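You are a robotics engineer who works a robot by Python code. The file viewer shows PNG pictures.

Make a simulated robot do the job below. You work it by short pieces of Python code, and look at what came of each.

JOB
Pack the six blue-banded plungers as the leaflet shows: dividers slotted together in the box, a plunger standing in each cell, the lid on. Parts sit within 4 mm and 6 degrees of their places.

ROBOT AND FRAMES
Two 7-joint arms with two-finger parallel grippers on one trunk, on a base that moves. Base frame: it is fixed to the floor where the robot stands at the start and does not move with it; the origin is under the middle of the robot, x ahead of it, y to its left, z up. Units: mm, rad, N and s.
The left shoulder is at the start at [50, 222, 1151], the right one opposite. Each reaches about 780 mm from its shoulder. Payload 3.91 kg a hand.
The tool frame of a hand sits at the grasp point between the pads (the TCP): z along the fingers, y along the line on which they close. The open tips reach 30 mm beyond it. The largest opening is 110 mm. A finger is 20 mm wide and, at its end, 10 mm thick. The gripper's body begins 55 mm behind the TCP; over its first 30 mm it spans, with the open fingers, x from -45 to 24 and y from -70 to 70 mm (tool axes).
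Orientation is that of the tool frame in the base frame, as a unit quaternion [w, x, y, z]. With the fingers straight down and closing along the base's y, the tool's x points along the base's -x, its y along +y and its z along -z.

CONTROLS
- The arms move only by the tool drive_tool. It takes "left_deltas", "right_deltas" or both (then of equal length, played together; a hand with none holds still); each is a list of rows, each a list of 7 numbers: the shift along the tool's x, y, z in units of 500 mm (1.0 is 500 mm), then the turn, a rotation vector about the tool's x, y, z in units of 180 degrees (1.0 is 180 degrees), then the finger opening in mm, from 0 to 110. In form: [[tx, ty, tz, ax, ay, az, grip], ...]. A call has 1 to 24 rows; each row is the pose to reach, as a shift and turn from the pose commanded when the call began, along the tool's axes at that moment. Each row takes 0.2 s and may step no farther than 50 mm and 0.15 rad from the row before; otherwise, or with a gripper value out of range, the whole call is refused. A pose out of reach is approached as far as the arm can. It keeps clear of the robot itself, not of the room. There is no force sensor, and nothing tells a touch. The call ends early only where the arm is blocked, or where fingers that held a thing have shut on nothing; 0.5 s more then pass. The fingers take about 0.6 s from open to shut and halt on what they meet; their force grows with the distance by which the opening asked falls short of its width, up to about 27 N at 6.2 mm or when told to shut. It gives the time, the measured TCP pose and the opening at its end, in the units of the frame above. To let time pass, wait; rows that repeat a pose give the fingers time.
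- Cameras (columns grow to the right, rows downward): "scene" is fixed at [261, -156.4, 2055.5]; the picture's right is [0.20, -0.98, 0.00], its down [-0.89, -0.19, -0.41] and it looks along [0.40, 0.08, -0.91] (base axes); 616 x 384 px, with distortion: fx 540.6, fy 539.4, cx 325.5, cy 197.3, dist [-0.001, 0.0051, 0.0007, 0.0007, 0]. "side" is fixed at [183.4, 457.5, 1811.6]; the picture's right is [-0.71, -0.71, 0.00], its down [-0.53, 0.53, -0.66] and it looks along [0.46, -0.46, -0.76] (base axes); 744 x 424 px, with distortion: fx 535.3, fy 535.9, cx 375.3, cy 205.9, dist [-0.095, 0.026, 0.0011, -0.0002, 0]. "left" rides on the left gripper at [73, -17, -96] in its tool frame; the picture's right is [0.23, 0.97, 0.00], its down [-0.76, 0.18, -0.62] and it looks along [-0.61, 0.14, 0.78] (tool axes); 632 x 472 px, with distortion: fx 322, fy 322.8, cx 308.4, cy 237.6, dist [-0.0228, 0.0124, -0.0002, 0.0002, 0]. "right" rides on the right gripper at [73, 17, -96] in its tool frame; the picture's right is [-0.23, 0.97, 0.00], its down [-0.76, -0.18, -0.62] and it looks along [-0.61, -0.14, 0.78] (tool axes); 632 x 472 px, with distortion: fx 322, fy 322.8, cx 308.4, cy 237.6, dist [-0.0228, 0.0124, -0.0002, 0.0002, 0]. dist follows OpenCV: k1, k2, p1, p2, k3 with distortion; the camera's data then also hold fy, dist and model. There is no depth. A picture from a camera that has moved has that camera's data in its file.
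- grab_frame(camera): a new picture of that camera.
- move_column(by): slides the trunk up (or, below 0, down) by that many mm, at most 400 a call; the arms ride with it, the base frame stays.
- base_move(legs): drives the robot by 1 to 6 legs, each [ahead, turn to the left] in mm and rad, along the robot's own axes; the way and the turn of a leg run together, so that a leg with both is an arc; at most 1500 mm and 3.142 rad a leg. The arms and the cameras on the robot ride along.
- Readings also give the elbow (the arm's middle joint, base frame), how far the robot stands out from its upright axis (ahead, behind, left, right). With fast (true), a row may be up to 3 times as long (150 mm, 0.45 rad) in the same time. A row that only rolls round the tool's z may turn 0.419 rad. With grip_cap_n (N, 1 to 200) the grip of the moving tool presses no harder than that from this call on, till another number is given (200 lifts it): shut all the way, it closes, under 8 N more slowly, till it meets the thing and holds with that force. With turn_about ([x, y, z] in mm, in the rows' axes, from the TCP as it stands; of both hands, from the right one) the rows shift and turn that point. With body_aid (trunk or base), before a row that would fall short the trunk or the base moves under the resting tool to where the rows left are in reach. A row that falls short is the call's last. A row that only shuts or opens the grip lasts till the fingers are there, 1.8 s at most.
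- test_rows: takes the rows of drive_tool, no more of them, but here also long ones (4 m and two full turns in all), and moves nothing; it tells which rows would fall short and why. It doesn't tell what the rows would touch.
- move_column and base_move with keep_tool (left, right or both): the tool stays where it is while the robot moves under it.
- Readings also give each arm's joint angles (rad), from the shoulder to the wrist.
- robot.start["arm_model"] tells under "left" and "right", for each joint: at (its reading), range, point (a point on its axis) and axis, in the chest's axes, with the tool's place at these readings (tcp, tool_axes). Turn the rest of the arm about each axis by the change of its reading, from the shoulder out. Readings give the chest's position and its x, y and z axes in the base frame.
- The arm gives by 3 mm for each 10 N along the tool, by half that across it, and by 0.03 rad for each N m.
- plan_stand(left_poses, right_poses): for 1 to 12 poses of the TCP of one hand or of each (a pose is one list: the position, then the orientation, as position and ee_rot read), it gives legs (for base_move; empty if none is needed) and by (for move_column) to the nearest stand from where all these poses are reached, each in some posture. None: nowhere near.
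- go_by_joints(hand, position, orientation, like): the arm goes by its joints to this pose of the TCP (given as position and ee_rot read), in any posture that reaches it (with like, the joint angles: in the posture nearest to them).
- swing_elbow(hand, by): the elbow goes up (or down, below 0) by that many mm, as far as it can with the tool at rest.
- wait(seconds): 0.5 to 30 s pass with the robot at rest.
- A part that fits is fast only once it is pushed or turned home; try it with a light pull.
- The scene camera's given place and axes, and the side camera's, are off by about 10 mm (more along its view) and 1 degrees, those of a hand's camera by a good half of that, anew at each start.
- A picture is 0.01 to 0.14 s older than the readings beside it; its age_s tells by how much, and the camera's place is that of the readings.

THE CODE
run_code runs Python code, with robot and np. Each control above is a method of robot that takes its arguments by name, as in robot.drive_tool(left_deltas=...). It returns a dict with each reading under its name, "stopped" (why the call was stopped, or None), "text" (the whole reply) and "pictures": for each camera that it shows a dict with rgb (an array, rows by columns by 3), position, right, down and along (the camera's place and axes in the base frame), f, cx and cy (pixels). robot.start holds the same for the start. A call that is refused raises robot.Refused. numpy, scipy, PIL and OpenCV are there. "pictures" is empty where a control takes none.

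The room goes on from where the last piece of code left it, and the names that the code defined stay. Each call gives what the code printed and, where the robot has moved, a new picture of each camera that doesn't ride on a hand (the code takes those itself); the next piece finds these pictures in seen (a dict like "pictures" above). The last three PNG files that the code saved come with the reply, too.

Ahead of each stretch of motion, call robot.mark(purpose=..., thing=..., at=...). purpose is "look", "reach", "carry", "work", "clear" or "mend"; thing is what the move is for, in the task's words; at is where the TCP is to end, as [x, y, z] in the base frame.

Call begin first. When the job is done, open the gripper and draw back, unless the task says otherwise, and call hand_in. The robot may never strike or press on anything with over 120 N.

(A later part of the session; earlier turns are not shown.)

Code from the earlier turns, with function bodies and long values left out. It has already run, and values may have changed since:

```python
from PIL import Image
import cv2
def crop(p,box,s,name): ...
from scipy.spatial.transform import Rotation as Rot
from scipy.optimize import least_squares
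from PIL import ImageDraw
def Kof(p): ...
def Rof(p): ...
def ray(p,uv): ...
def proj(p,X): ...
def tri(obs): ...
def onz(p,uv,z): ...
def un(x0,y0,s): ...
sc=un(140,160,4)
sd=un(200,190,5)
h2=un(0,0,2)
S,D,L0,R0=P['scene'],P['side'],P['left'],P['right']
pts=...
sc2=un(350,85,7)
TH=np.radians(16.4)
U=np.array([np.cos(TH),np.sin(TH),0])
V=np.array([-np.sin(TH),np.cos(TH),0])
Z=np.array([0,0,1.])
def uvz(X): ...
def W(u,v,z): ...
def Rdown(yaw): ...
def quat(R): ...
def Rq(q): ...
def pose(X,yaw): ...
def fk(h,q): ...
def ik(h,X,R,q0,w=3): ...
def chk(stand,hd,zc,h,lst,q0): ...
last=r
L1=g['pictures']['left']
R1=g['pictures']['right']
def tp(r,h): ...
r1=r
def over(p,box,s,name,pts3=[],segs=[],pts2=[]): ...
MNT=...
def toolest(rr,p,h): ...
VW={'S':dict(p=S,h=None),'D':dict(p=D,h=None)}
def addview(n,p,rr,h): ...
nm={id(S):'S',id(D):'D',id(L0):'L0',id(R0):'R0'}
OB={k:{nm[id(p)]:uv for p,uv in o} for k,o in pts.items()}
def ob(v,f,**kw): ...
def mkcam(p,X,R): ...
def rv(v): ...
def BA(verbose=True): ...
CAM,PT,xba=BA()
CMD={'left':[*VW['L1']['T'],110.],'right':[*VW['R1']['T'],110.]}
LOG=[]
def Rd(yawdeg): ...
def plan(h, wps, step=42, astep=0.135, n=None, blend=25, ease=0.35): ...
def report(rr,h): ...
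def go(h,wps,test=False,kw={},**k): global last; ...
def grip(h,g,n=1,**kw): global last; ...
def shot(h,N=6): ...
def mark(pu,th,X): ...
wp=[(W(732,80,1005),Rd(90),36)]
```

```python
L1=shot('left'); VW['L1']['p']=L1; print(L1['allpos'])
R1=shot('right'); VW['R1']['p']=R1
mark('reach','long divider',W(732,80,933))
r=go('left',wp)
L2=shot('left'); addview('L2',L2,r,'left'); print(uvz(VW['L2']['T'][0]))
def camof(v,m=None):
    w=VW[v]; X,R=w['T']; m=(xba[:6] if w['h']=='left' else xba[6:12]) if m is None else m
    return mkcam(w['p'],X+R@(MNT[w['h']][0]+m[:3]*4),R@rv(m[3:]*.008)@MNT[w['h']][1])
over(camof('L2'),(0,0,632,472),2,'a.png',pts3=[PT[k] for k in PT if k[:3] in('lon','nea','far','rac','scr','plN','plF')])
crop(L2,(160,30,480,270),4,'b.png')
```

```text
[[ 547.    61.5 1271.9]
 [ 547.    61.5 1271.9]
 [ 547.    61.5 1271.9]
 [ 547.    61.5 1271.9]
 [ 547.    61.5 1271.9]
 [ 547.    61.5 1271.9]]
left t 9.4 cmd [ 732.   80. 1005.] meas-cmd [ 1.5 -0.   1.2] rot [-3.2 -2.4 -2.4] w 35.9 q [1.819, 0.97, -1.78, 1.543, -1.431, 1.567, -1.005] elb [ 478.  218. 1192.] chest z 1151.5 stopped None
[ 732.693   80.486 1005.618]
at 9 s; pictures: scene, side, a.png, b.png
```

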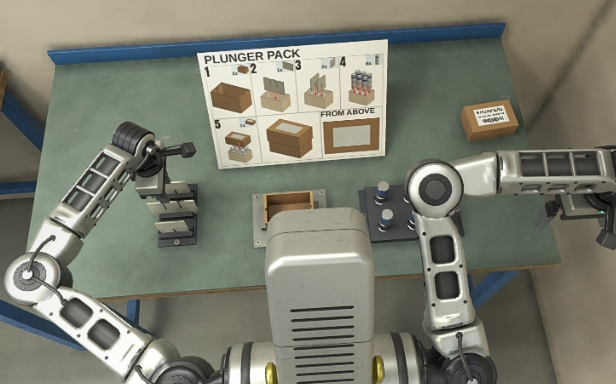

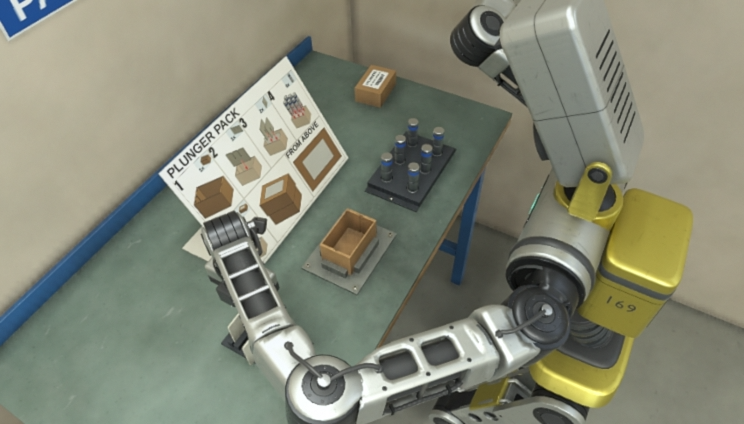

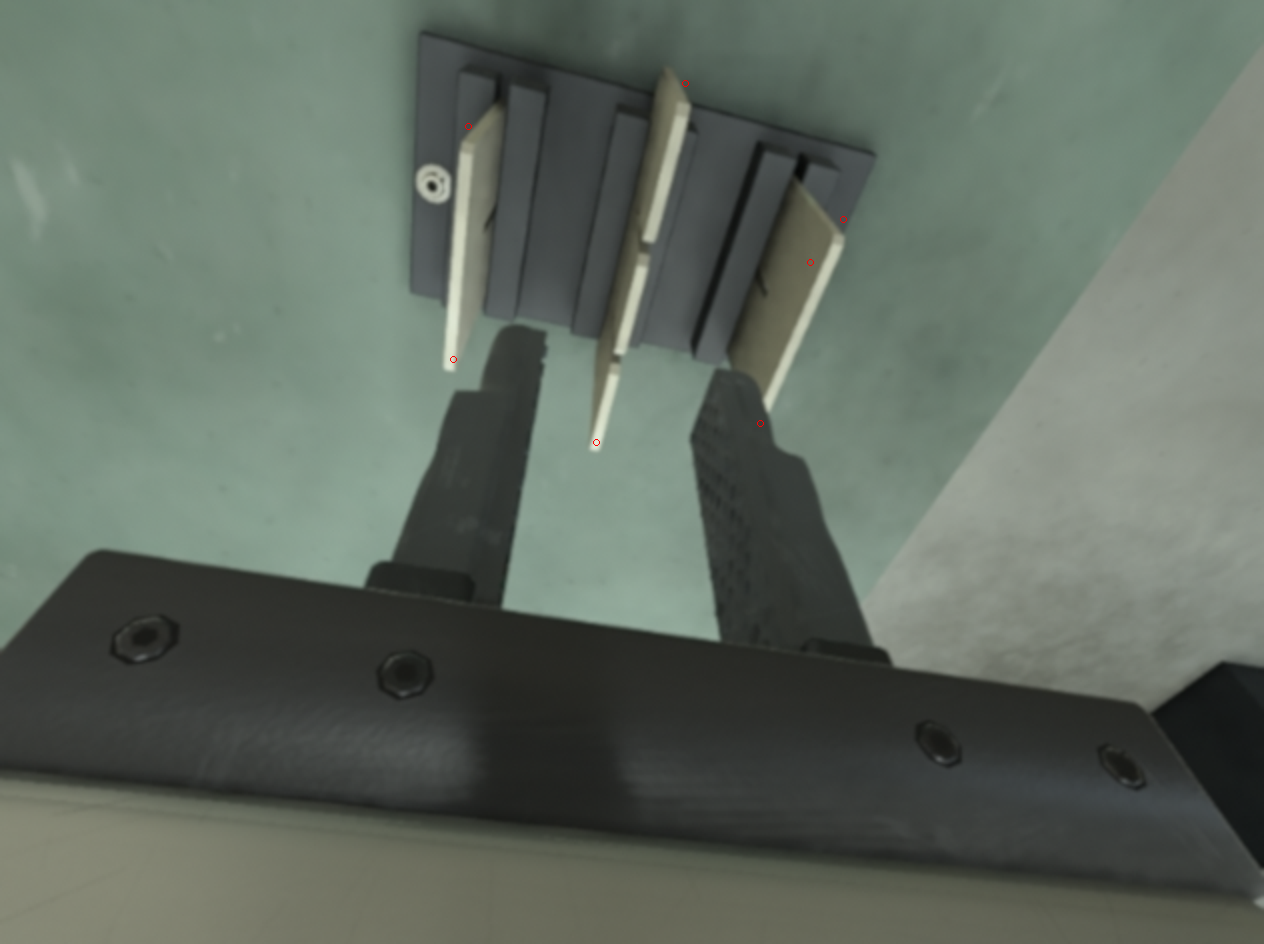

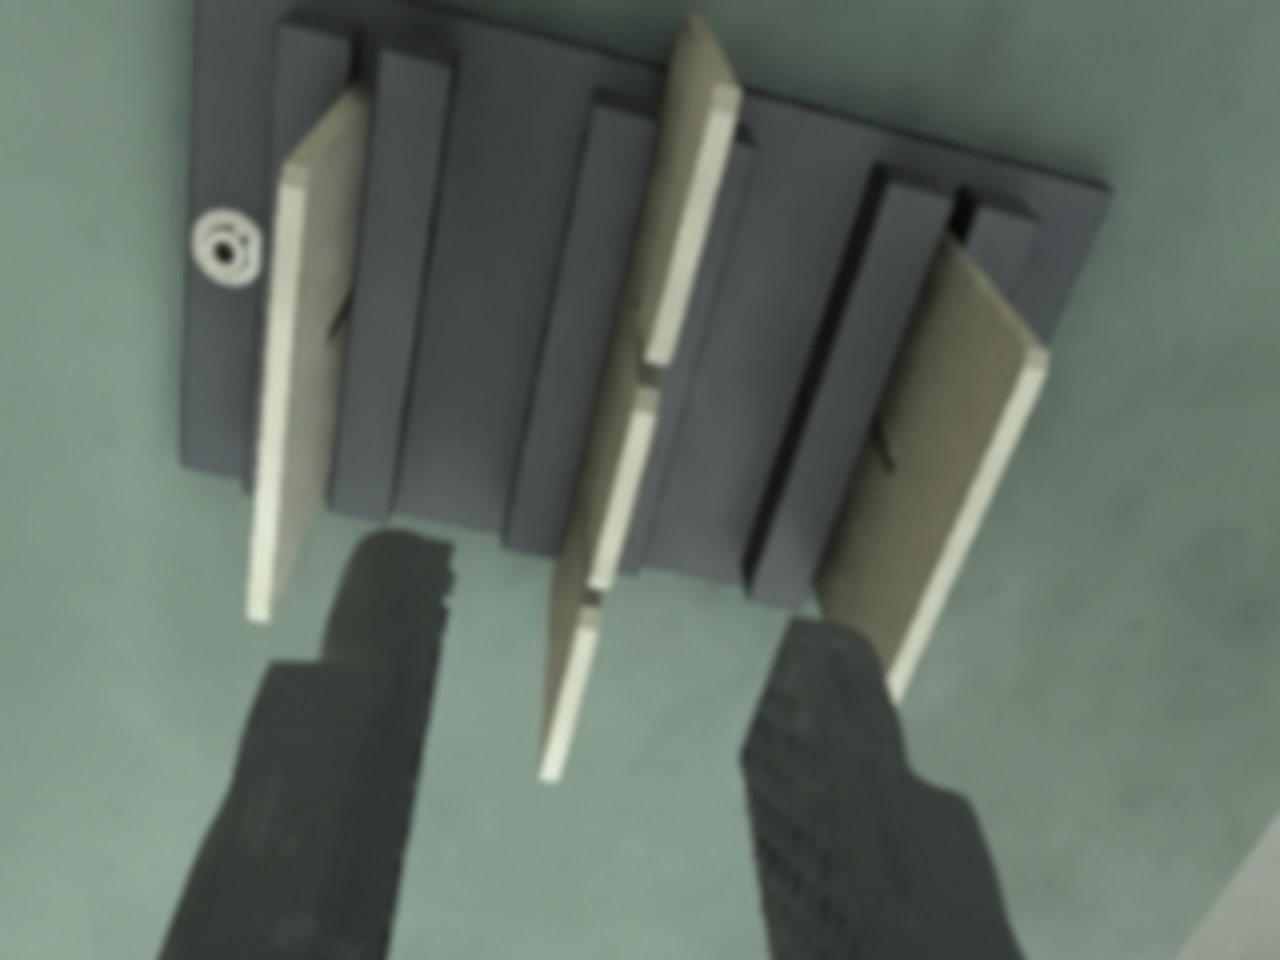

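```python
f4=un(160,30,4)
ob('L2',f4,rackscrew=(227,249),nearR=(294,174),nearL=(258,626),longR=(728,97),longL=(549,785),farR=(1038,355),slotR=(651,383),slotL=(594,606),rkFR=(1111,191),rkNL=(183,466))
ob('L2',h2,rkNR=(422,34))
ob('L1',un(340,100,8),rkNR=(422,113),rkNL=(928,236),rkFR=(124,914),slotR=(483,808),slotL=(688,846))
ob('S',sc,slotR=(153,166),slotL=(90,170)); ob('D',sd,slotR=(326,641),slotL=(270,714))
FING={'left':[((1,-1,110),h2(369,297)),((-1,-1,110),h2(369,370)),((1,1,110),h2(868,402)),((-1,1,110),h2(834,463)),((1,-1,36),f4(454,545)),((1,1,36),f4(790,618)),((-1,1,36),f4(741,757))],
      'right':[((1,-1,110),h2(374,408)),((-1,-1,110),h2(407,467)),((1,1,110),h2(850,303)),((-1,1,110),h2(852,379))]}
def BA(verbose=True,only=None):
    names=[k for k in OB if len(OB[k])>1]; vs=list(VW)
    x0=np.r_[np.zeros(12+6*len(vs)+4),np.concatenate([tri([(VW[v]['p'],uv) for v,uv in OB[k].items()])[0] for k in names])]
    def cams(x):
        out={}
        for i,v in enumerate(vs):
            e=x[12+6*i:18+6*i]; w=VW[v]
            if w['h'] is None: out[v]=mkcam(w['p'],w['p']['position']+e[:3]*10,rv(e[3:]*.015)@Rof(w['p']))
            else:
                m=x[:6] if w['h']=='left' else x[6:12]; X,R=w['T']; X=X+e[:3]*.7; R=rv(e[3:]*.0012)@R
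                out[v]=mkcam(w['p'],X+R@(MNT[w['h']][0]+m[:3]*4),R@rv(m[3:]*.008)@MNT[w['h']][1])
        return out
    n0=12+6*len(vs)+4
    idx={v:[i for i,k in enumerate(names) if v in OB[k]] for v in vs}
    uvs={v:np.array([OB[names[i]][v] for i in idx[v]]) for v in vs}
    def ff(x):
        g=x[n0-4:n0]; o=[]
        for h,m in (('left',x[:6]),('right',x[6:12])):
            c=mkcam(L0,MNT[h][0]+m[:3]*4,rv(m[3:]*.008)@MNT[h][1])
            Xs=[(a*(9.5+g[0])+g[3]*.3,b*(w/2+g[1]*.5),30+g[2]*.7) for (a,b,w),uv in FING[h]]
            o.append(((proj(c,Xs)-np.array([uv for _,uv in FING[h]]))/.6).ravel())
        return np.concatenate(o)
    def f(x):
        C=cams(x); Xs=x[n0:].reshape(-1,3)
        return np.concatenate([x[:n0],ff(x)]+[((proj(C[v],Xs[idx[v]])-uvs[v])/.4).ravel() for v in vs if idx[v]])
    s=least_squares(f,x0,loss='soft_l1',f_scale=2); x=s.x; cov=np.linalg.inv(s.jac.T@s.jac); sg=np.sqrt(np.diag(cov))
    C=cams(x); PT={k:x[n0+3*i:n0+3*i+3] for i,k in enumerate(names)}
    if verbose:
        print('L',x[:3]*4,x[3:6]*.008,sg[:3]*4,sg[3:6]*.008);print('R',x[6:9]*4,x[9:12]*.008,sg[6:9]*4,sg[9:12]*.008); print('fing',x[n0-4:n0],(ff(x)*.6).round(1))
        for i,v in enumerate(vs): print(v,x[12+6*i:18+6*i].round(1))
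        for i,k in enumerate(names):
            if only is None or k.startswith(only): print(k,uvz(PT[k]).round(1),sg[n0+3*i:n0+3*i+3].round(1),{v:round(float(np.linalg.norm(proj(C[v],PT[k])[0]-uv)),1) for v,uv in OB[k].items()})
    return C,PT,x
CAM,PT,xba=BA()
```

```text
L [ 4.04  -5.458  2.256] [-0.032 -0.03  -0.004] [0.81  0.595 1.085] [0.004 0.005 0.003]
R [ 5.683 -0.77  -5.107] [-0.024 -0.011 -0.004] [0.838 0.802 1.055] [0.004 0.005 0.002]
fing [ 0.063  1.907 -0.469  0.095] [-0.5  1.3  0.2  4.2 -0.1 -2.  -1.1 -1.2  0.6  1.2  1.1 -0.3  0.4 -1.4 -0.4 -0.4  0.   0.8  0.5  0.2 -0.4 -0.5]
S [-3.6 -0.8 -3.   0.9 -2.6 -0.6]
D [-2.9 -6.2 -0.4  5.  -2.8  1. ]
L0 [-1.1 -1.4 -0.  -0.5  0.7 -0.3]
R0 [ 0.5 -0.4  0.2 -0.1 -0.4 -0.6]
L1 [-0.6 -0.3  1.1 -0.  -3.3 -1.9]
R1 [-0.2  1.3 -0.7  0.5  0.3  0.7]
L2 [  2.4   1.1  -0.3  -1.4 221.9   0.5]
screwFL [ 761.7 -101.5  869. ] [2.  1.2 2.9] {'S': 0.2, 'D': 0.4, 'L0': 0.5, 'L1': 0.1}
screwNL [ 645.7 -101.5  864.9] [1.8 1.2 2.5] {'S': 0.4, 'D': 0.5, 'L0': 0.7, 'L1': 0.5}
screwNR [ 645.1 -255.3  863.2] [1.7 1.5 2.7] {'S': 0.2, 'D': 0.4, 'R0': 0.2, 'L1': 0.2}
boxFL [ 731.7 -124.4  937.7] [2.  1.1 3.1] {'S': 0.8, 'D': 0.3, 'L1': 0.5}
boxNL [ 663.7 -124.7  930.6] [1.5 1.  2.5] {'S': 0.6, 'D': 1.7, 'L0': 0.4, 'L1': 0.5}
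boxNR [ 664.7 -233.8  926.9] [1.6 1.3 2.5] {'S': 0.5, 'D': 0.7, 'L0': 1.3, 'L1': 0.2}
boxFR [ 735.3 -235.   928.1] [2.1 1.4 3.1] {'S': 0.2, 'D': 0.2}
rackscrew [693.5  96.8 824.2] [6.9 4.6 9.4] {'S': 4.3, 'D': 14.6, 'L0': 2.8, 'L1': 15.1, 'L2': 82.1}
longL [717.7 131.2 950.8] [2.  1.3 2.6] {'S': 3.5, 'D': 4.7, 'L0': 3.2, 'L2': 3.5}
longR [721.7  30.6 953.2] [1.5 0.9 2.4] {'S': 1.3, 'D': 2.1, 'L0': 2.9, 'L1': 4.8, 'L2': 0.4}
nearL [713.  126.8 912.5] [3.8 2.8 3.6] {'S': 6.8, 'D': 16.3, 'L0': 1.8, 'L1': 16.9, 'L2': 67.4}
nearR [752.8  71.5 875.5] [3.7 1.7 4.2] {'S': 15.5, 'D': 31.5, 'L0': 9.7, 'L1': 30.1, 'L2': 1.2}
farL [776.9 114.5 946.8] [2.1 1.5 2.9] {'S': 0.4, 'D': 0.7, 'L0': 1.8}
farR [ 723.9   25.4 1017.3] [1.2 0.9 1.6] {'S': 6.0, 'D': 28.7, 'L1': 8.5, 'L2': 0.1}
pFL [ 725.8 -396.7  942.1] [1.7 1.7 2.3] {'S': 0.3, 'D': 0.3, 'R1': 0.1}
pFM [ 727.2 -466.1  938.4] [1.7 1.8 2.4] {'S': 0.3, 'D': 0.1, 'R1': 0.2}
pFR [ 728.2 -536.   934.3] [2.5 2.2 3.6] {'S': 0.1, 'D': 0.1}
pNL [ 656.  -395.4  941.4] [2.  1.9 3. ] {'S': 0.1, 'D': 0.1}
pNM [ 657.7 -465.3  936.2] [1.5 1.8 2.2] {'S': 0.2, 'D': 0.1, 'R1': 0.1}
pNR [ 659.9 -535.7  930.6] [1.6 1.8 2.5] {'S': 0.4, 'D': 0.1, 'R1': 0.1}
trayscrew [ 695.6 -353.   855.2] [2.1 1.9 3. ] {'S': 0.1, 'D': 0.5, 'L1': 0.2}
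lidFL [ 966.2 -643.9  884.8] [4.6 2.8 5.3] {'S': 0.2, 'D': 0.2}
lidNL [ 885.3 -649.4  884.7] [4.1 2.8 5.1] {'S': 0.0, 'D': 0.0}
lidNR [ 907.3 -776.7  870.2] [5.3 3.6 6.3] {'S': 0.0, 'D': 0.0}
lidFR [ 984.2 -766.9  875.4] [5.8 3.6 6.4] {'S': 0.1, 'D': 0.1}
lidNLb [ 889.1 -647.1  839.3] [3.3 2.1 4.1] {'S': 1.4, 'D': 0.8, 'R1': 0.5}
leafTL [ 974.1  -15.5 1144.2] [3.2 1.7 3.8] {'S': 0.3, 'D': 0.3}
leafTR [ 986.3 -425.3 1126.4] [3.8 1.9 3.8] {'S': 1.2, 'D': 0.9}
leafBL [847.2 -10.6 869.8] [2.5 1.6 3.6] {'S': 0.6, 'D': 1.0, 'L1': 0.8}
leafBR [ 856.8 -426.5  854.2] [2.9 2.  3.6] {'S': 0.2, 'D': 0.8, 'L1': 0.4}
plNR [ 635.7 -266.5  857.9] [1.7 1.6 2.7] {'L1': 0.3, 'S': 0.4, 'D': 0.3, 'R0': 0.1}
plNL [635.1 -91.2 863. ] [1.8 1.2 2.4] {'L1': 0.8, 'S': 0.2, 'D': 0.8, 'L0': 0.3}
plFL [769.4 -91.2 870.3] [2.  1.3 2.9] {'L1': 0.4, 'S': 0.2, 'D': 0.3, 'L0': 0.8}
trayscrew2 [ 697.2 -580.1  842.8] [2.3 2.1 4. ] {'R1': 0.0, 'S': 0.0}
tblNR [ 556.  -823.7  769.9] [ 5.2  4.3 18.5] {'R1': 0.6, 'S': 3.2}
slotR [722.4  59.9 956.1] [1.5 1.  2.4] {'L2': 0.3, 'L1': 1.1, 'S': 1.0, 'D': 4.9}
slotL [721.5  91.4 955.9] [1.6 1.3 2.5] {'L2': 0.9, 'L1': 1.3, 'S': 2.5, 'D': 6.1}
rkFR [ 714.6   18.5 1005.1] [1.1 0.9 1.5] {'L2': 0.2, 'L1': 23.0}
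rkNL [751.9 323.2 539.7] [ 7.5 24.9 43.9] {'L2': 1.0, 'L1': 1.7}
rkNR [750.3 115.6 564.1] [11.   8.2 36.7] {'L2': 0.5, 'L1': 15.7}
at 9 s; pictures: none, as the robot has not moved
```

```python
for k in OB: OB[k].pop('L2',None)
ob('L2',f4,rackscrew2=(227,249),farR=(294,174),farL=(258,626),longR=(728,97),longL=(549,785),nearR=(1038,355),slotR=(651,383),slotL=(594,606),rkNR=(1111,191),rkFL=(183,466))
ob('L2',h2,rkFR=(422,34))
CAM,PT,xba=BA()
```

```text
L [ 0.658 -1.456  0.768] [-0.003 -0.005 -0.003] [0.611 0.387 0.906] [0.002 0.002 0.002]
R [ 4.524  1.884 -4.296] [-0.011 -0.006  0.005] [0.693 0.659 0.927] [0.004 0.004 0.002]
fing [-0.225  1.529  0.141  0.363] [-0.2 -0.4  0.1  1.8  0.1 -0.3 -0.3  0.3  0.1  0.6  0.1  0.  -0.1 -1.3 -0.1  0.1  0.1  0.3  0.2  0.2 -0.3 -1.1]
S [-0.3 -0.2  0.2 -0.3 -0.3  0. ]
D [-0.2 -0.2 -0.2  1.1 -0.5  0.1]
L0 [-0.9 -0.1 -0.2 -0.1  0.3 -0.3]
R0 [ 0.2 -0.2  0.1 -0.1 -0.2 -0.3]
L1 [-0.2  0.4  0.1  0.3 -0.   0. ]
R1 [ 0.3  0.6  0.5  0.5  0.1 -0.1]
L2 [ 0.6 -0.6 -0.5  0.2  0.2  0. ]
screwFL [ 758.8 -107.8  855.2] [1.2 0.9 2.1] {'S': 0.2, 'D': 0.3, 'L0': 0.3, 'L1': 0.2}
screwNL [ 640.7 -108.1  854.6] [0.9 0.8 2. ] {'S': 0.4, 'D': 0.2, 'L0': 0.6, 'L1': 0.1}
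screwNR [ 639.7 -264.7  858.6] [1.1 1.1 2.3] {'S': 0.1, 'D': 0.6, 'R0': 0.1, 'L1': 0.2}
boxFL [ 733.5 -130.1  921.6] [1.4 0.8 2.5] {'S': 0.6, 'D': 0.3, 'L1': 0.4}
boxNL [ 661.5 -130.3  920.5] [1.  0.8 1.9] {'S': 1.0, 'D': 0.6, 'L0': 0.3, 'L1': 0.5}
boxNR [ 662.8 -242.4  918.8] [1.1 1.  2. ] {'S': 0.2, 'D': 0.1, 'L0': 2.1, 'L1': 0.5}
boxFR [ 735.4 -242.8  917.9] [1.5 1.2 2.6] {'S': 0.2, 'D': 0.1}
rackscrew [657.6  83.8 854.1] [0.9 0.9 2. ] {'S': 0.3, 'D': 0.7, 'L0': 1.1, 'L1': 0.3}
longL [729.6 135.8 925.6] [0.7 0.9 1.4] {'S': 0.3, 'D': 0.3, 'L0': 0.5, 'L2': 0.3}
longR [729.6  29.8 925.8] [0.7 0.7 1.4] {'S': 0.4, 'D': 0.5, 'L0': 0.5, 'L1': 0.9, 'L2': 0.2}
nearL [679.  115.6 927.6] [0.8 0.9 1.6] {'S': 0.4, 'D': 0.3, 'L0': 0.3, 'L1': 0.1}
nearR [680.2  49.8 926. ] [0.7 0.7 1.3] {'S': 0.1, 'D': 0.4, 'L0': 0.1, 'L1': 0.2, 'L2': 0.0}
farL [779.5 115.1 926.5] [0.7 0.9 1.5] {'S': 0.3, 'D': 0.3, 'L0': 0.2, 'L2': 0.2}
farR [779.8  50.2 925.5] [0.7 0.8 1.8] {'S': 0.2, 'D': 0.1, 'L1': 0.2, 'L2': 0.0}
pFL [ 724.3 -405.9  941.6] [1.3 1.2 1.9] {'S': 0.2, 'D': 0.1, 'R1': 0.0}
pFM [ 723.8 -475.7  941. ] [1.3 1.3 1.9] {'S': 0.2, 'D': 0.3, 'R1': 0.1}
pFR [ 723.4 -544.8  942.6] [2.  1.7 3. ] {'S': 0.1, 'D': 0.1}
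pNL [ 654.2 -405.8  941.4] [1.6 1.5 2.7] {'S': 0.1, 'D': 0.1}
pNM [ 654.2 -475.6  941.1] [1.1 1.2 1.8] {'S': 0.2, 'D': 0.1, 'R1': 0.0}
pNR [ 654.1 -545.5  939.7] [1.2 1.2 2. ] {'S': 0.2, 'D': 0.5, 'R1': 0.3}
trayscrew [ 689.9 -362.9  853.8] [1.5 1.4 2.6] {'S': 0.2, 'D': 0.2, 'L1': 0.2}
lidFL [ 953. -647.  897.] [3.3 2.  4. ] {'S': 0.1, 'D': 0.1}
lidNL [ 873.  -653.3  899.5] [3.  2.  3.8] {'S': 0.0, 'D': 0.1}
lidNR [ 889.4 -775.   895.4] [3.6 2.5 4.4] {'S': 0.1, 'D': 0.1}
lidFR [ 965.6 -764.8  897.2] [3.9 2.4 4.5] {'S': 0.1, 'D': 0.1}
lidNLb [ 876.8 -655.7  849.1] [2.3 1.5 2.8] {'S': 0.3, 'D': 0.2, 'R1': 0.2}
leafTL [ 993.7  -12.9 1114.9] [2.  1.2 2.5] {'S': 0.1, 'D': 0.1}
leafTR [ 999.3 -432.3 1114.6] [2.7 1.5 2.8] {'S': 0.5, 'D': 0.5}
leafBL [844.9 -14.8 852.1] [1.4 1.1 2.5] {'S': 0.1, 'D': 0.5, 'L1': 0.4}
leafBR [ 850.4 -434.5  853.5] [2.1 1.4 2.8] {'S': 0.0, 'D': 0.0, 'L1': 0.0}
plNR [ 629.8 -276.1  854.1] [1.1 1.1 2.3] {'L1': 0.3, 'S': 0.4, 'D': 0.3, 'R0': 0.1}
plNL [629.9 -97.5 853. ] [0.9 0.8 1.9] {'L1': 0.2, 'S': 0.2, 'D': 0.1, 'L0': 0.2}
plFL [766.7 -97.2 855.9] [1.2 0.9 2.2] {'L1': 0.2, 'S': 0.2, 'D': 0.5, 'L0': 1.1}
trayscrew2 [ 688.8 -589.6  854.8] [1.7 1.4 2.9] {'R1': 0.2, 'S': 0.3}
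tblNR [ 537.5 -807.5  848.1] [2.9 2.7 9.6] {'R1': 0.0, 'S': 0.0}
slotR [729.9  65.4 925.6] [0.7 0.8 1.5] {'L1': 0.3, 'S': 0.3, 'D': 0.2, 'L2': 0.1}
slotL [729.8 100.5 925.8] [0.7 0.8 1.5] {'L1': 0.3, 'S': 0.2, 'D': 0.3, 'L2': 0.1}
rkFR [808.3  38.3 853.7] [1.  0.9 2.8] {'L1': 0.7, 'L2': 0.2}
rkNR [649.9  38.5 851.9] [0.7 0.7 1.7] {'L1': 0.2, 'L2': 0.1}
at 9 s; pictures: none, as the robot has not moved
```

```python
def rect(p,O,e1,e2,r1_,r2_,s,name=None,grid=10,gain=1):
    a=np.arange(r1_[0],r1_[1],1/s); b=np.arange(r2_[0],r2_[1],1/s)
    A,Bb=np.meshgrid(a,b); X=np.array(O)+A[...,None]*e1+Bb[...,None]*e2
    uv=proj(p,X.reshape(-1,3)).reshape(*A.shape,2).astype(np.float32)
    im=cv2.remap(p.get('f32',p['rgb'].astype(np.float32)),uv[...,0],uv[...,1],cv2.INTER_CUBIC)
    if name:
        I=Image.fromarray(np.clip(im*gain,0,255).astype(np.uint8)); dr=ImageDraw.Draw(I)
        xs=np.arange(np.ceil(r1_[0]/grid)*grid,r1_[1],grid); ys=np.arange(np.ceil(r2_[0]/grid)*grid,r2_[1],grid)
        for x in xs:
            dr.text(((x-r1_[0])*s+2,0),'%g'%x,fill=(255,255,0))
            for y in ys:
                c=((x-r1_[0])*s,(y-r2_[0])*s); dr.line([c[0]-3,c[1],c[0]+3,c[1]],fill=(255,0,0)); dr.line([c[0],c[1]-3,c[0],c[1]+3],fill=(255,0,0))
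        for y in ys: dr.text((0,(y-r2_[0])*s),'%g'%y,fill=(255,255,0))
        I.save(name)
    return im
rect(CAM['L2'],W(730,83,925.7),-V,-U,(-62,62),(-58,58),9,'a.png');
rect(CAM['L1'],W(729,83,925.7),-V,-Z,(-62,62),(-10,85),9,'b.png');
rect(CAM['L1'],W(698,-186,920),-V,-U,(-66,66),(-45,45),9,'c.png');
```

```text
at 9 s; pictures: a.png, b.png, c.png
```

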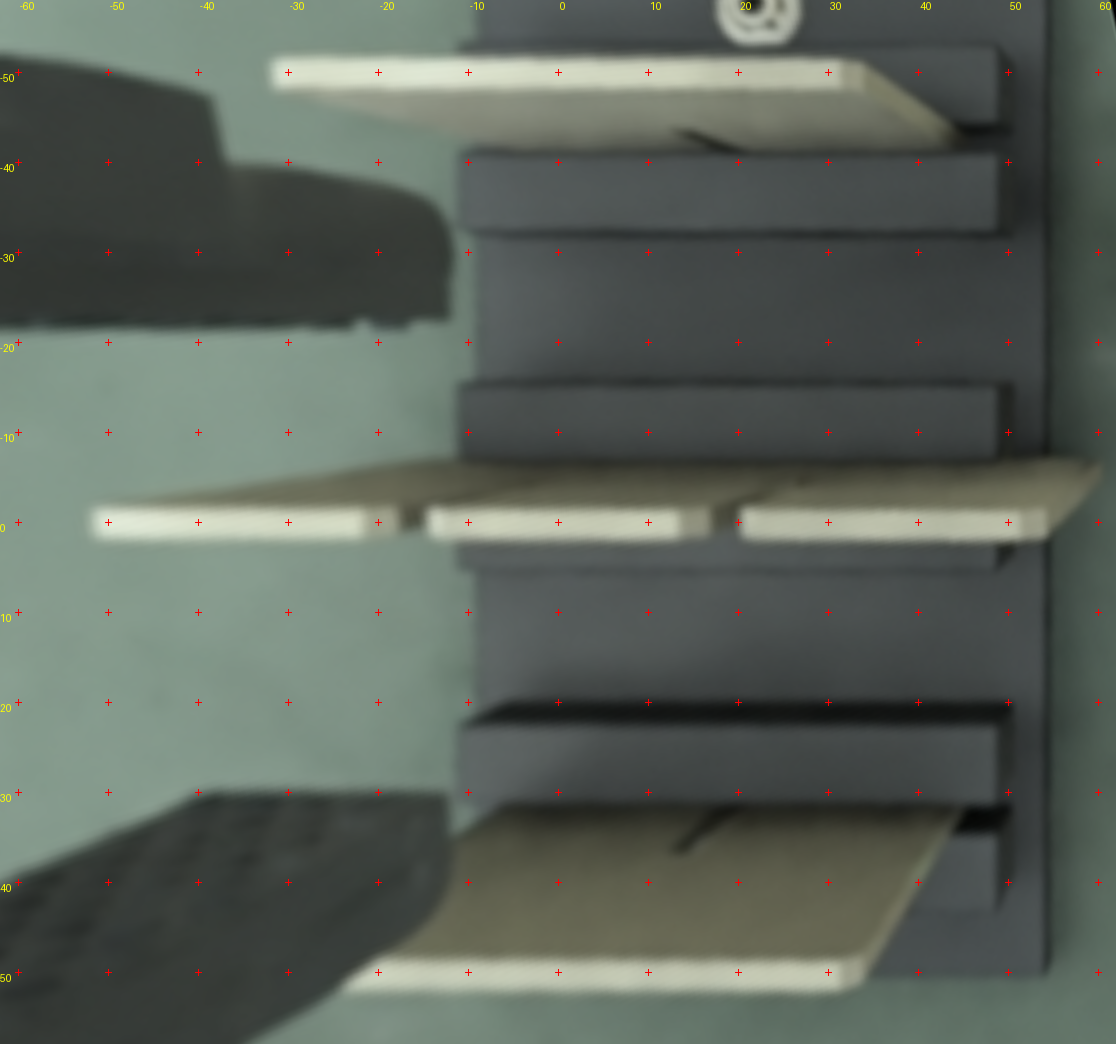

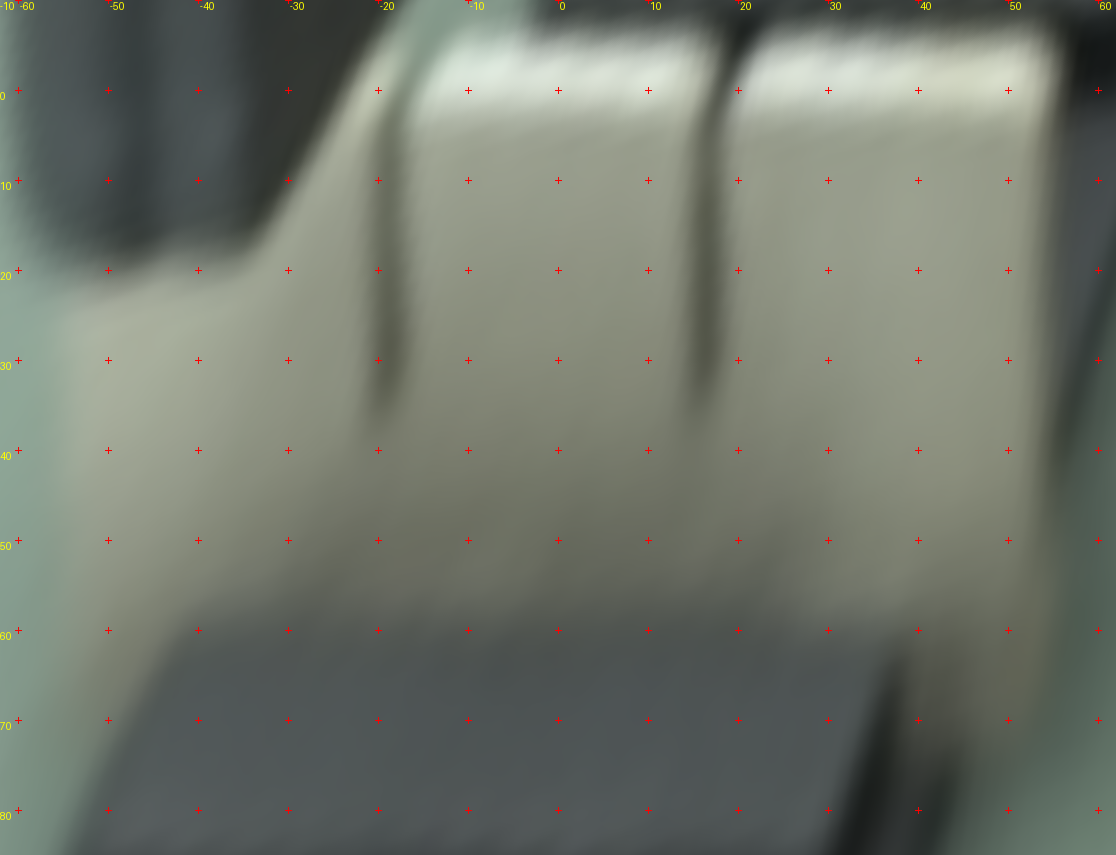

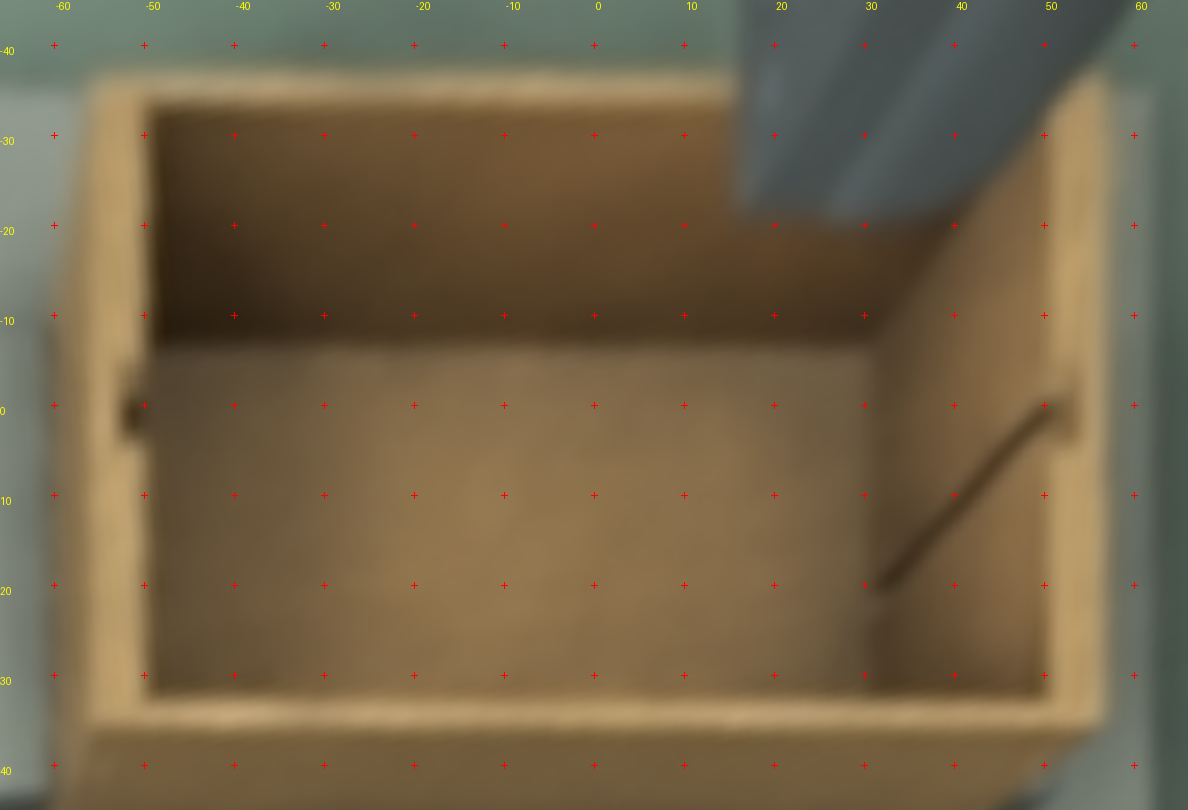

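```python
def tool_of(v):
    i=list(VW).index(v); e=xba[12+6*i:18+6*i]; X,R=VW[v]['T']; return X+e[:3]*.7,rv(e[3:]*.0012)@R
X,R=tool_of('L2'); print(uvz(X),uvz(Rot.from_matrix(R@Rd(90).T).as_rotvec())*1000)
r=go('left',[(W(728.9,83.2,970),None,28),(W(728.9,83.2,931.5),None,22)],step=25)
L3=shot('left'); addview('L3',L3,r,'left'); X,R=VW['L3']['T']; print(uvz(X),uvz(Rot.from_matrix(R@Rd(90).T).as_rotvec())*1000)
over(camof('L3'),(0,0,632,472),2,'a.png',pts3=[PT[k] for k in PT if k[:3] in('lon','nea','far','rac','slo','rkF','rkN')])
rect(camof('L3'),W(730,83,925.7),-V,-U,(-62,62),(-58,58),9,'b.png');
```

```text
[ 732.993   79.945 1005.297] [-2.353 -3.301 -2.082]
left t 10.8 cmd [728.9  83.2 931.5] meas-cmd [ 0.5  0.4 -1. ] rot [0.  0.  0.4] w 21.1 q [1.702, 0.983, -1.859, 1.564, -1.497, 1.391, -0.998] elb [ 477.  221. 1169.] chest z 1151.6 stopped None
[728.82   84.219 930.605] [-0.145 -1.037 -0.131]
at 11 s; pictures: scene, side, a.png, b.png
```

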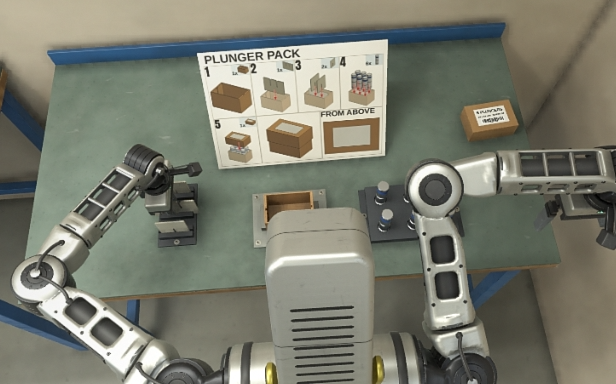

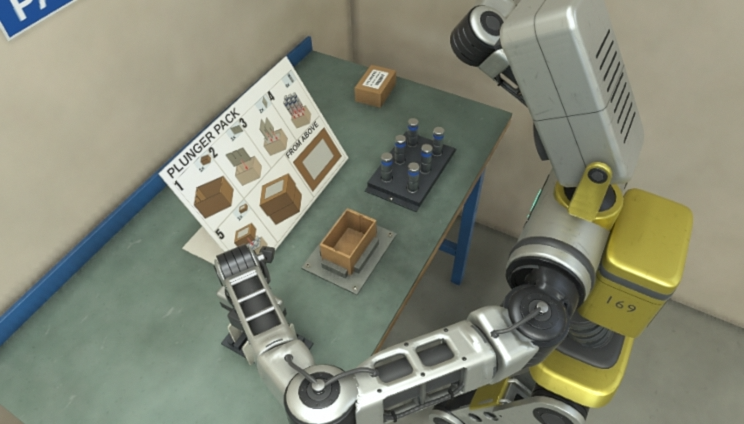

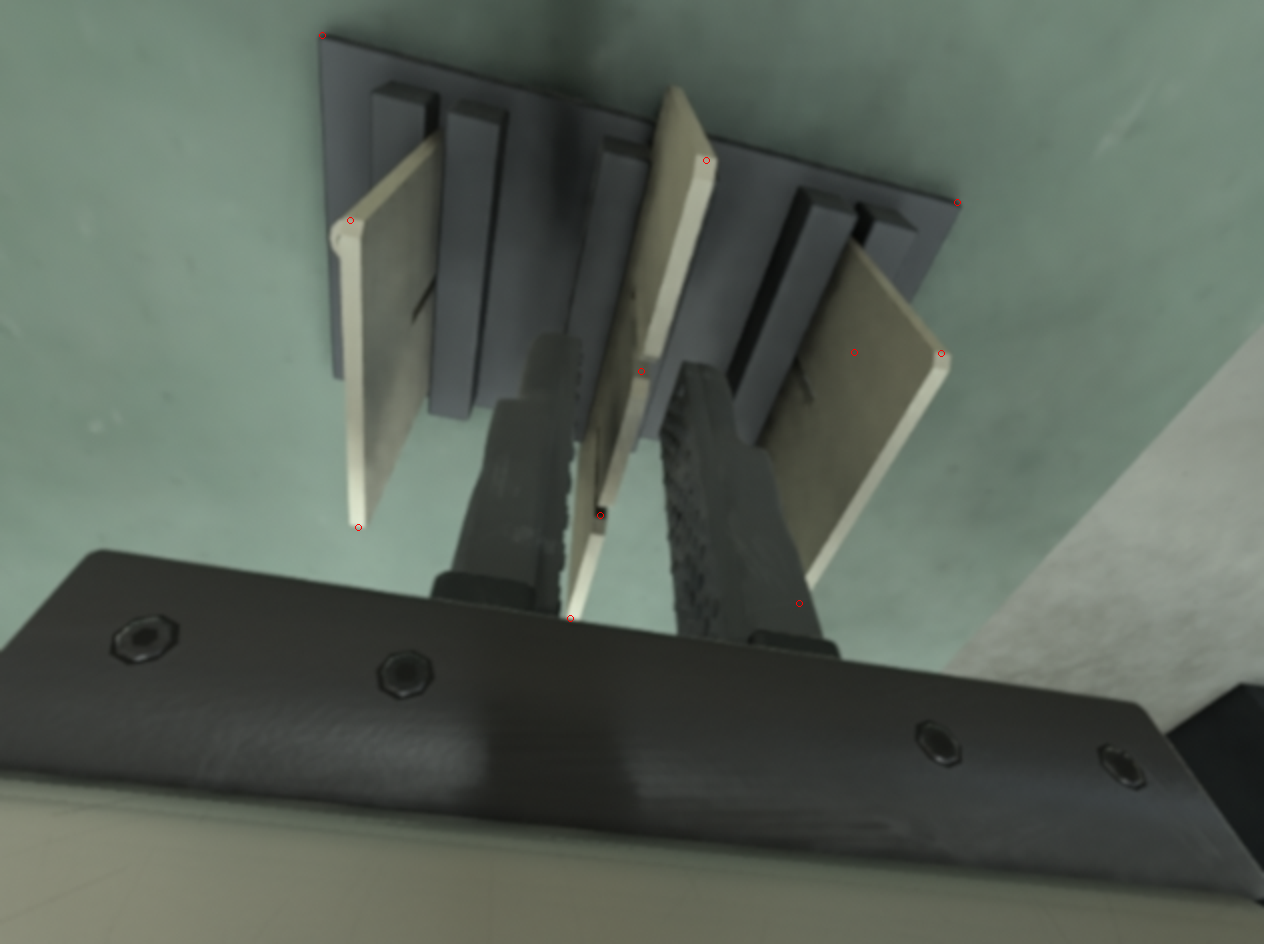

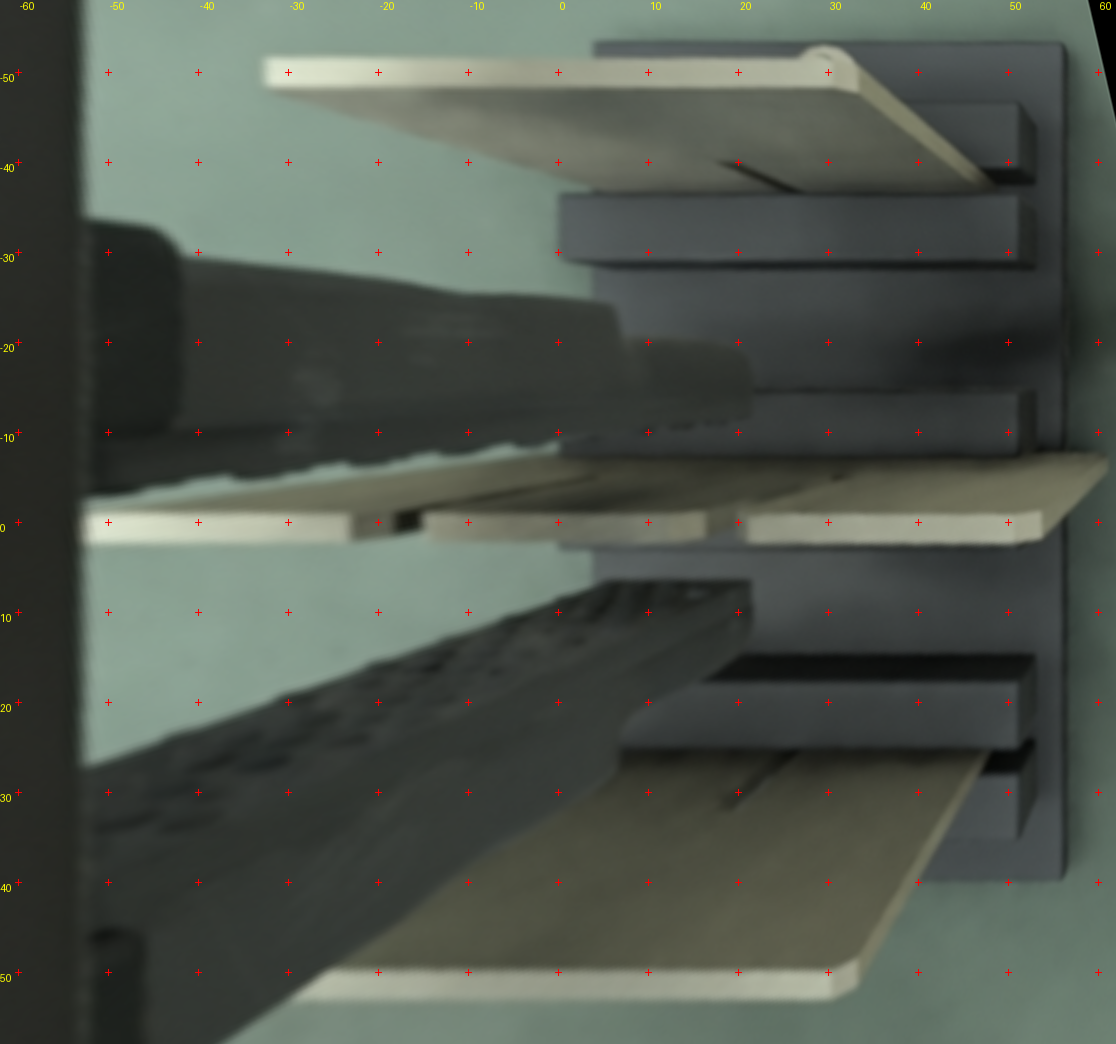

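```python
r=grip('left',0)
L4=shot('left'); addview('L4',L4,r,'left'); X,R=VW['L4']['T']; print(uvz(X),uvz(Rot.from_matrix(R@Rd(90).T).as_rotvec())*1000)
crop(L4,(0,0,632,472),2,'a.png')
crop(L3,(280,25,400,200),6,'b.png');crop(L4,(280,25,400,200),6,'c.png')
```

```text
left t 11.4 cmd [728.9  83.2 931.5] meas-cmd [ 0.5  0.4 -0.8] rot [-0.4 -2.8  0.4] w 2.0 q [1.702, 0.983, -1.859, 1.564, -1.497, 1.391, -0.998] elb [ 477.  221. 1169.] chest z 1151.6 stopped None
[728.886  84.251 930.756] [-0.339 -2.428 -0.094]
at 11 s; pictures: scene, side, a.png, b.png, c.png
```

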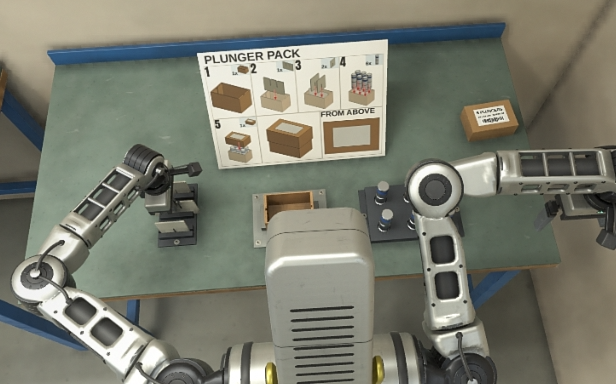

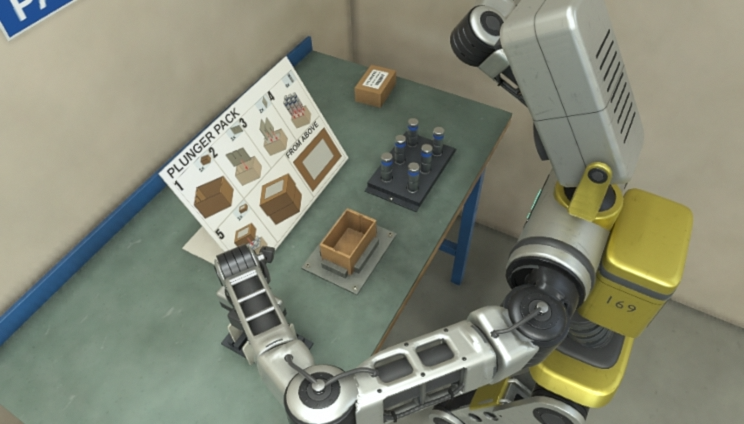

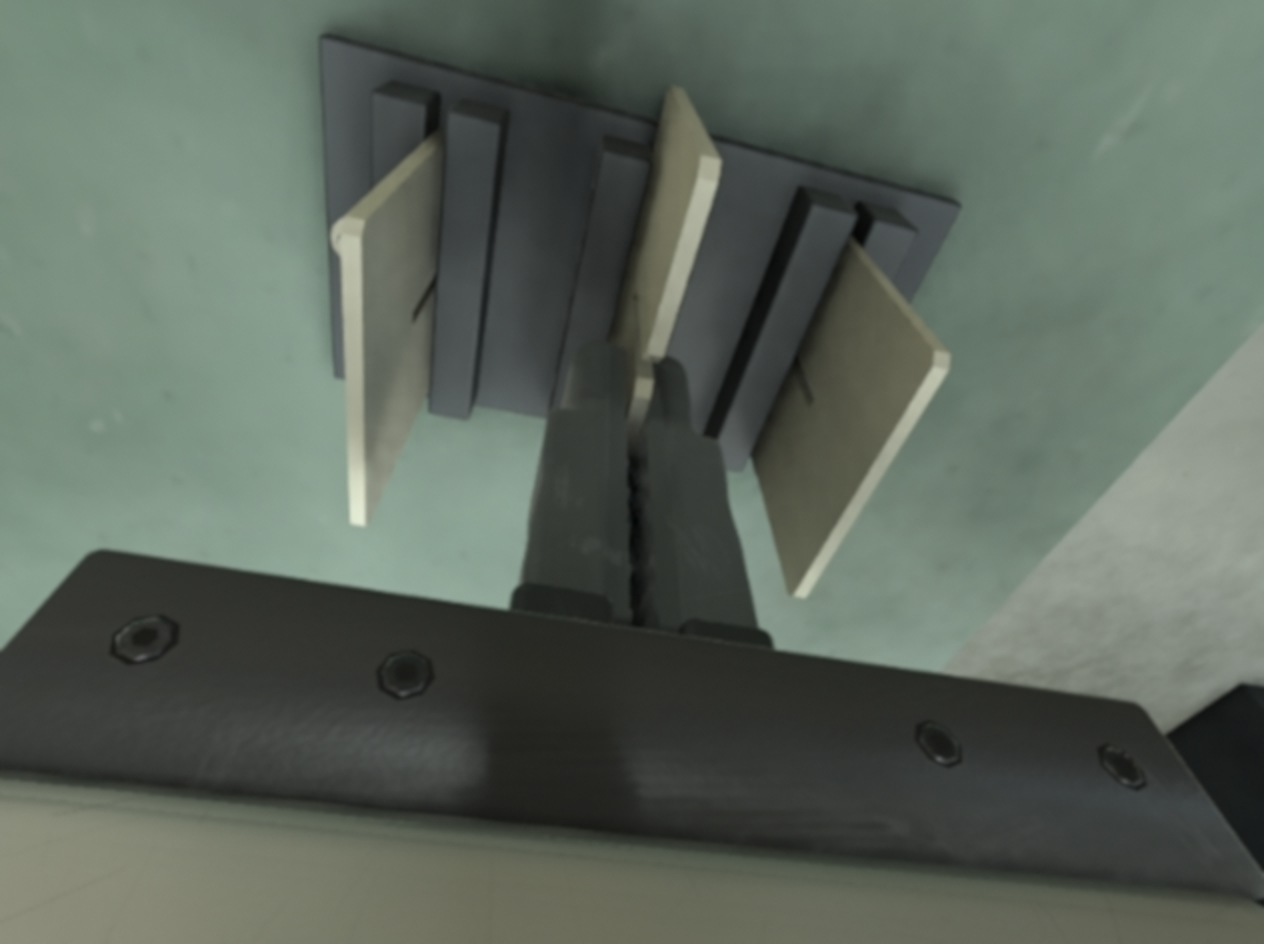

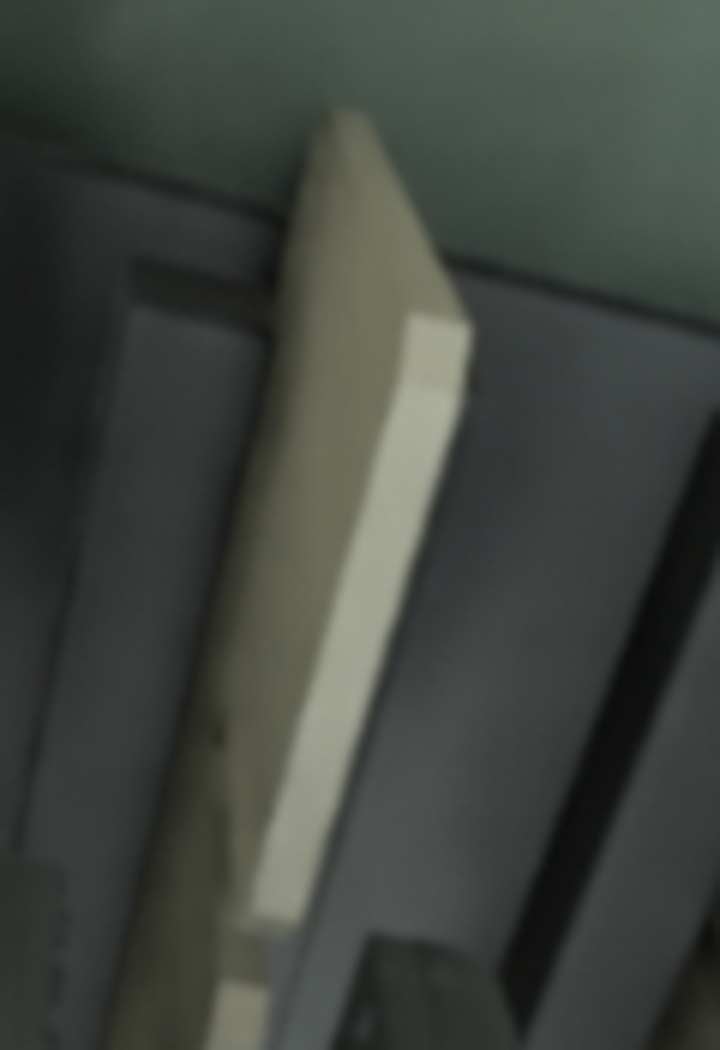

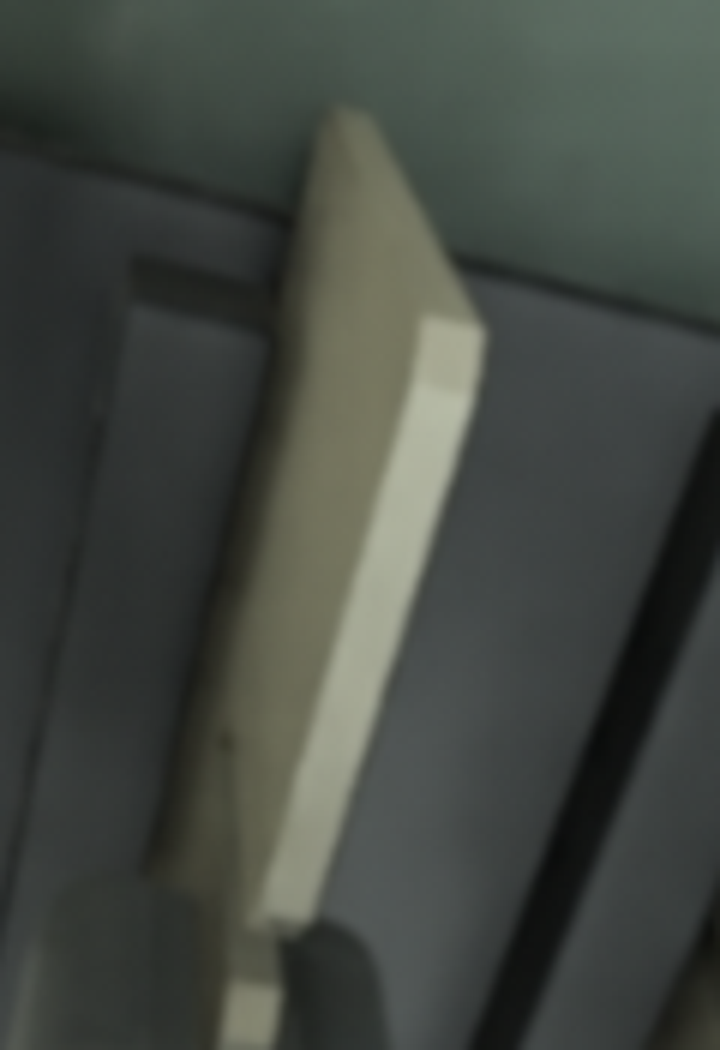

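```python
mark('carry','long divider',W(698,-186,932))
r=go('left',[(W(728.9,83.2,1000),None,None),(W(715,-20,1028),None,None),(W(697.8,-186.5,1020),None,None)],step=35,blend=35)
L5=shot('left'); addview('L5',L5,r,'left'); X,R=VW['L5']['T']; print(uvz(X),uvz(Rot.from_matrix(R@Rd(90).T).as_rotvec())*1000)
over(camof('L5'),(0,0,632,472),2,'a.png',pts3=[PT[k] for k in PT if k[:3] in('box','scr','plN','plF')])
crop(L5,(200,0,480,260),4,'b.png')
rect(camof('L5'),W(698,-186,922),-V,-U,(-66,66),(-45,45),9,'c.png');
```

```text
left t 14.7 cmd [ 697.8 -186.5 1020. ] meas-cmd [-0.5 -1.6  1.3] rot [0.  0.  0.4] w 2.0 q [1.84, 0.37, -1.73, 1.581, -1.323, 1.51, -0.379] elb [ 572.   71. 1223.] chest z 1151.7 stopped None
[ 696.416 -187.476 1020.745] [-0.798 -1.291  0.148]
at 15 s; pictures: scene, side, a.png, b.png, c.png
```

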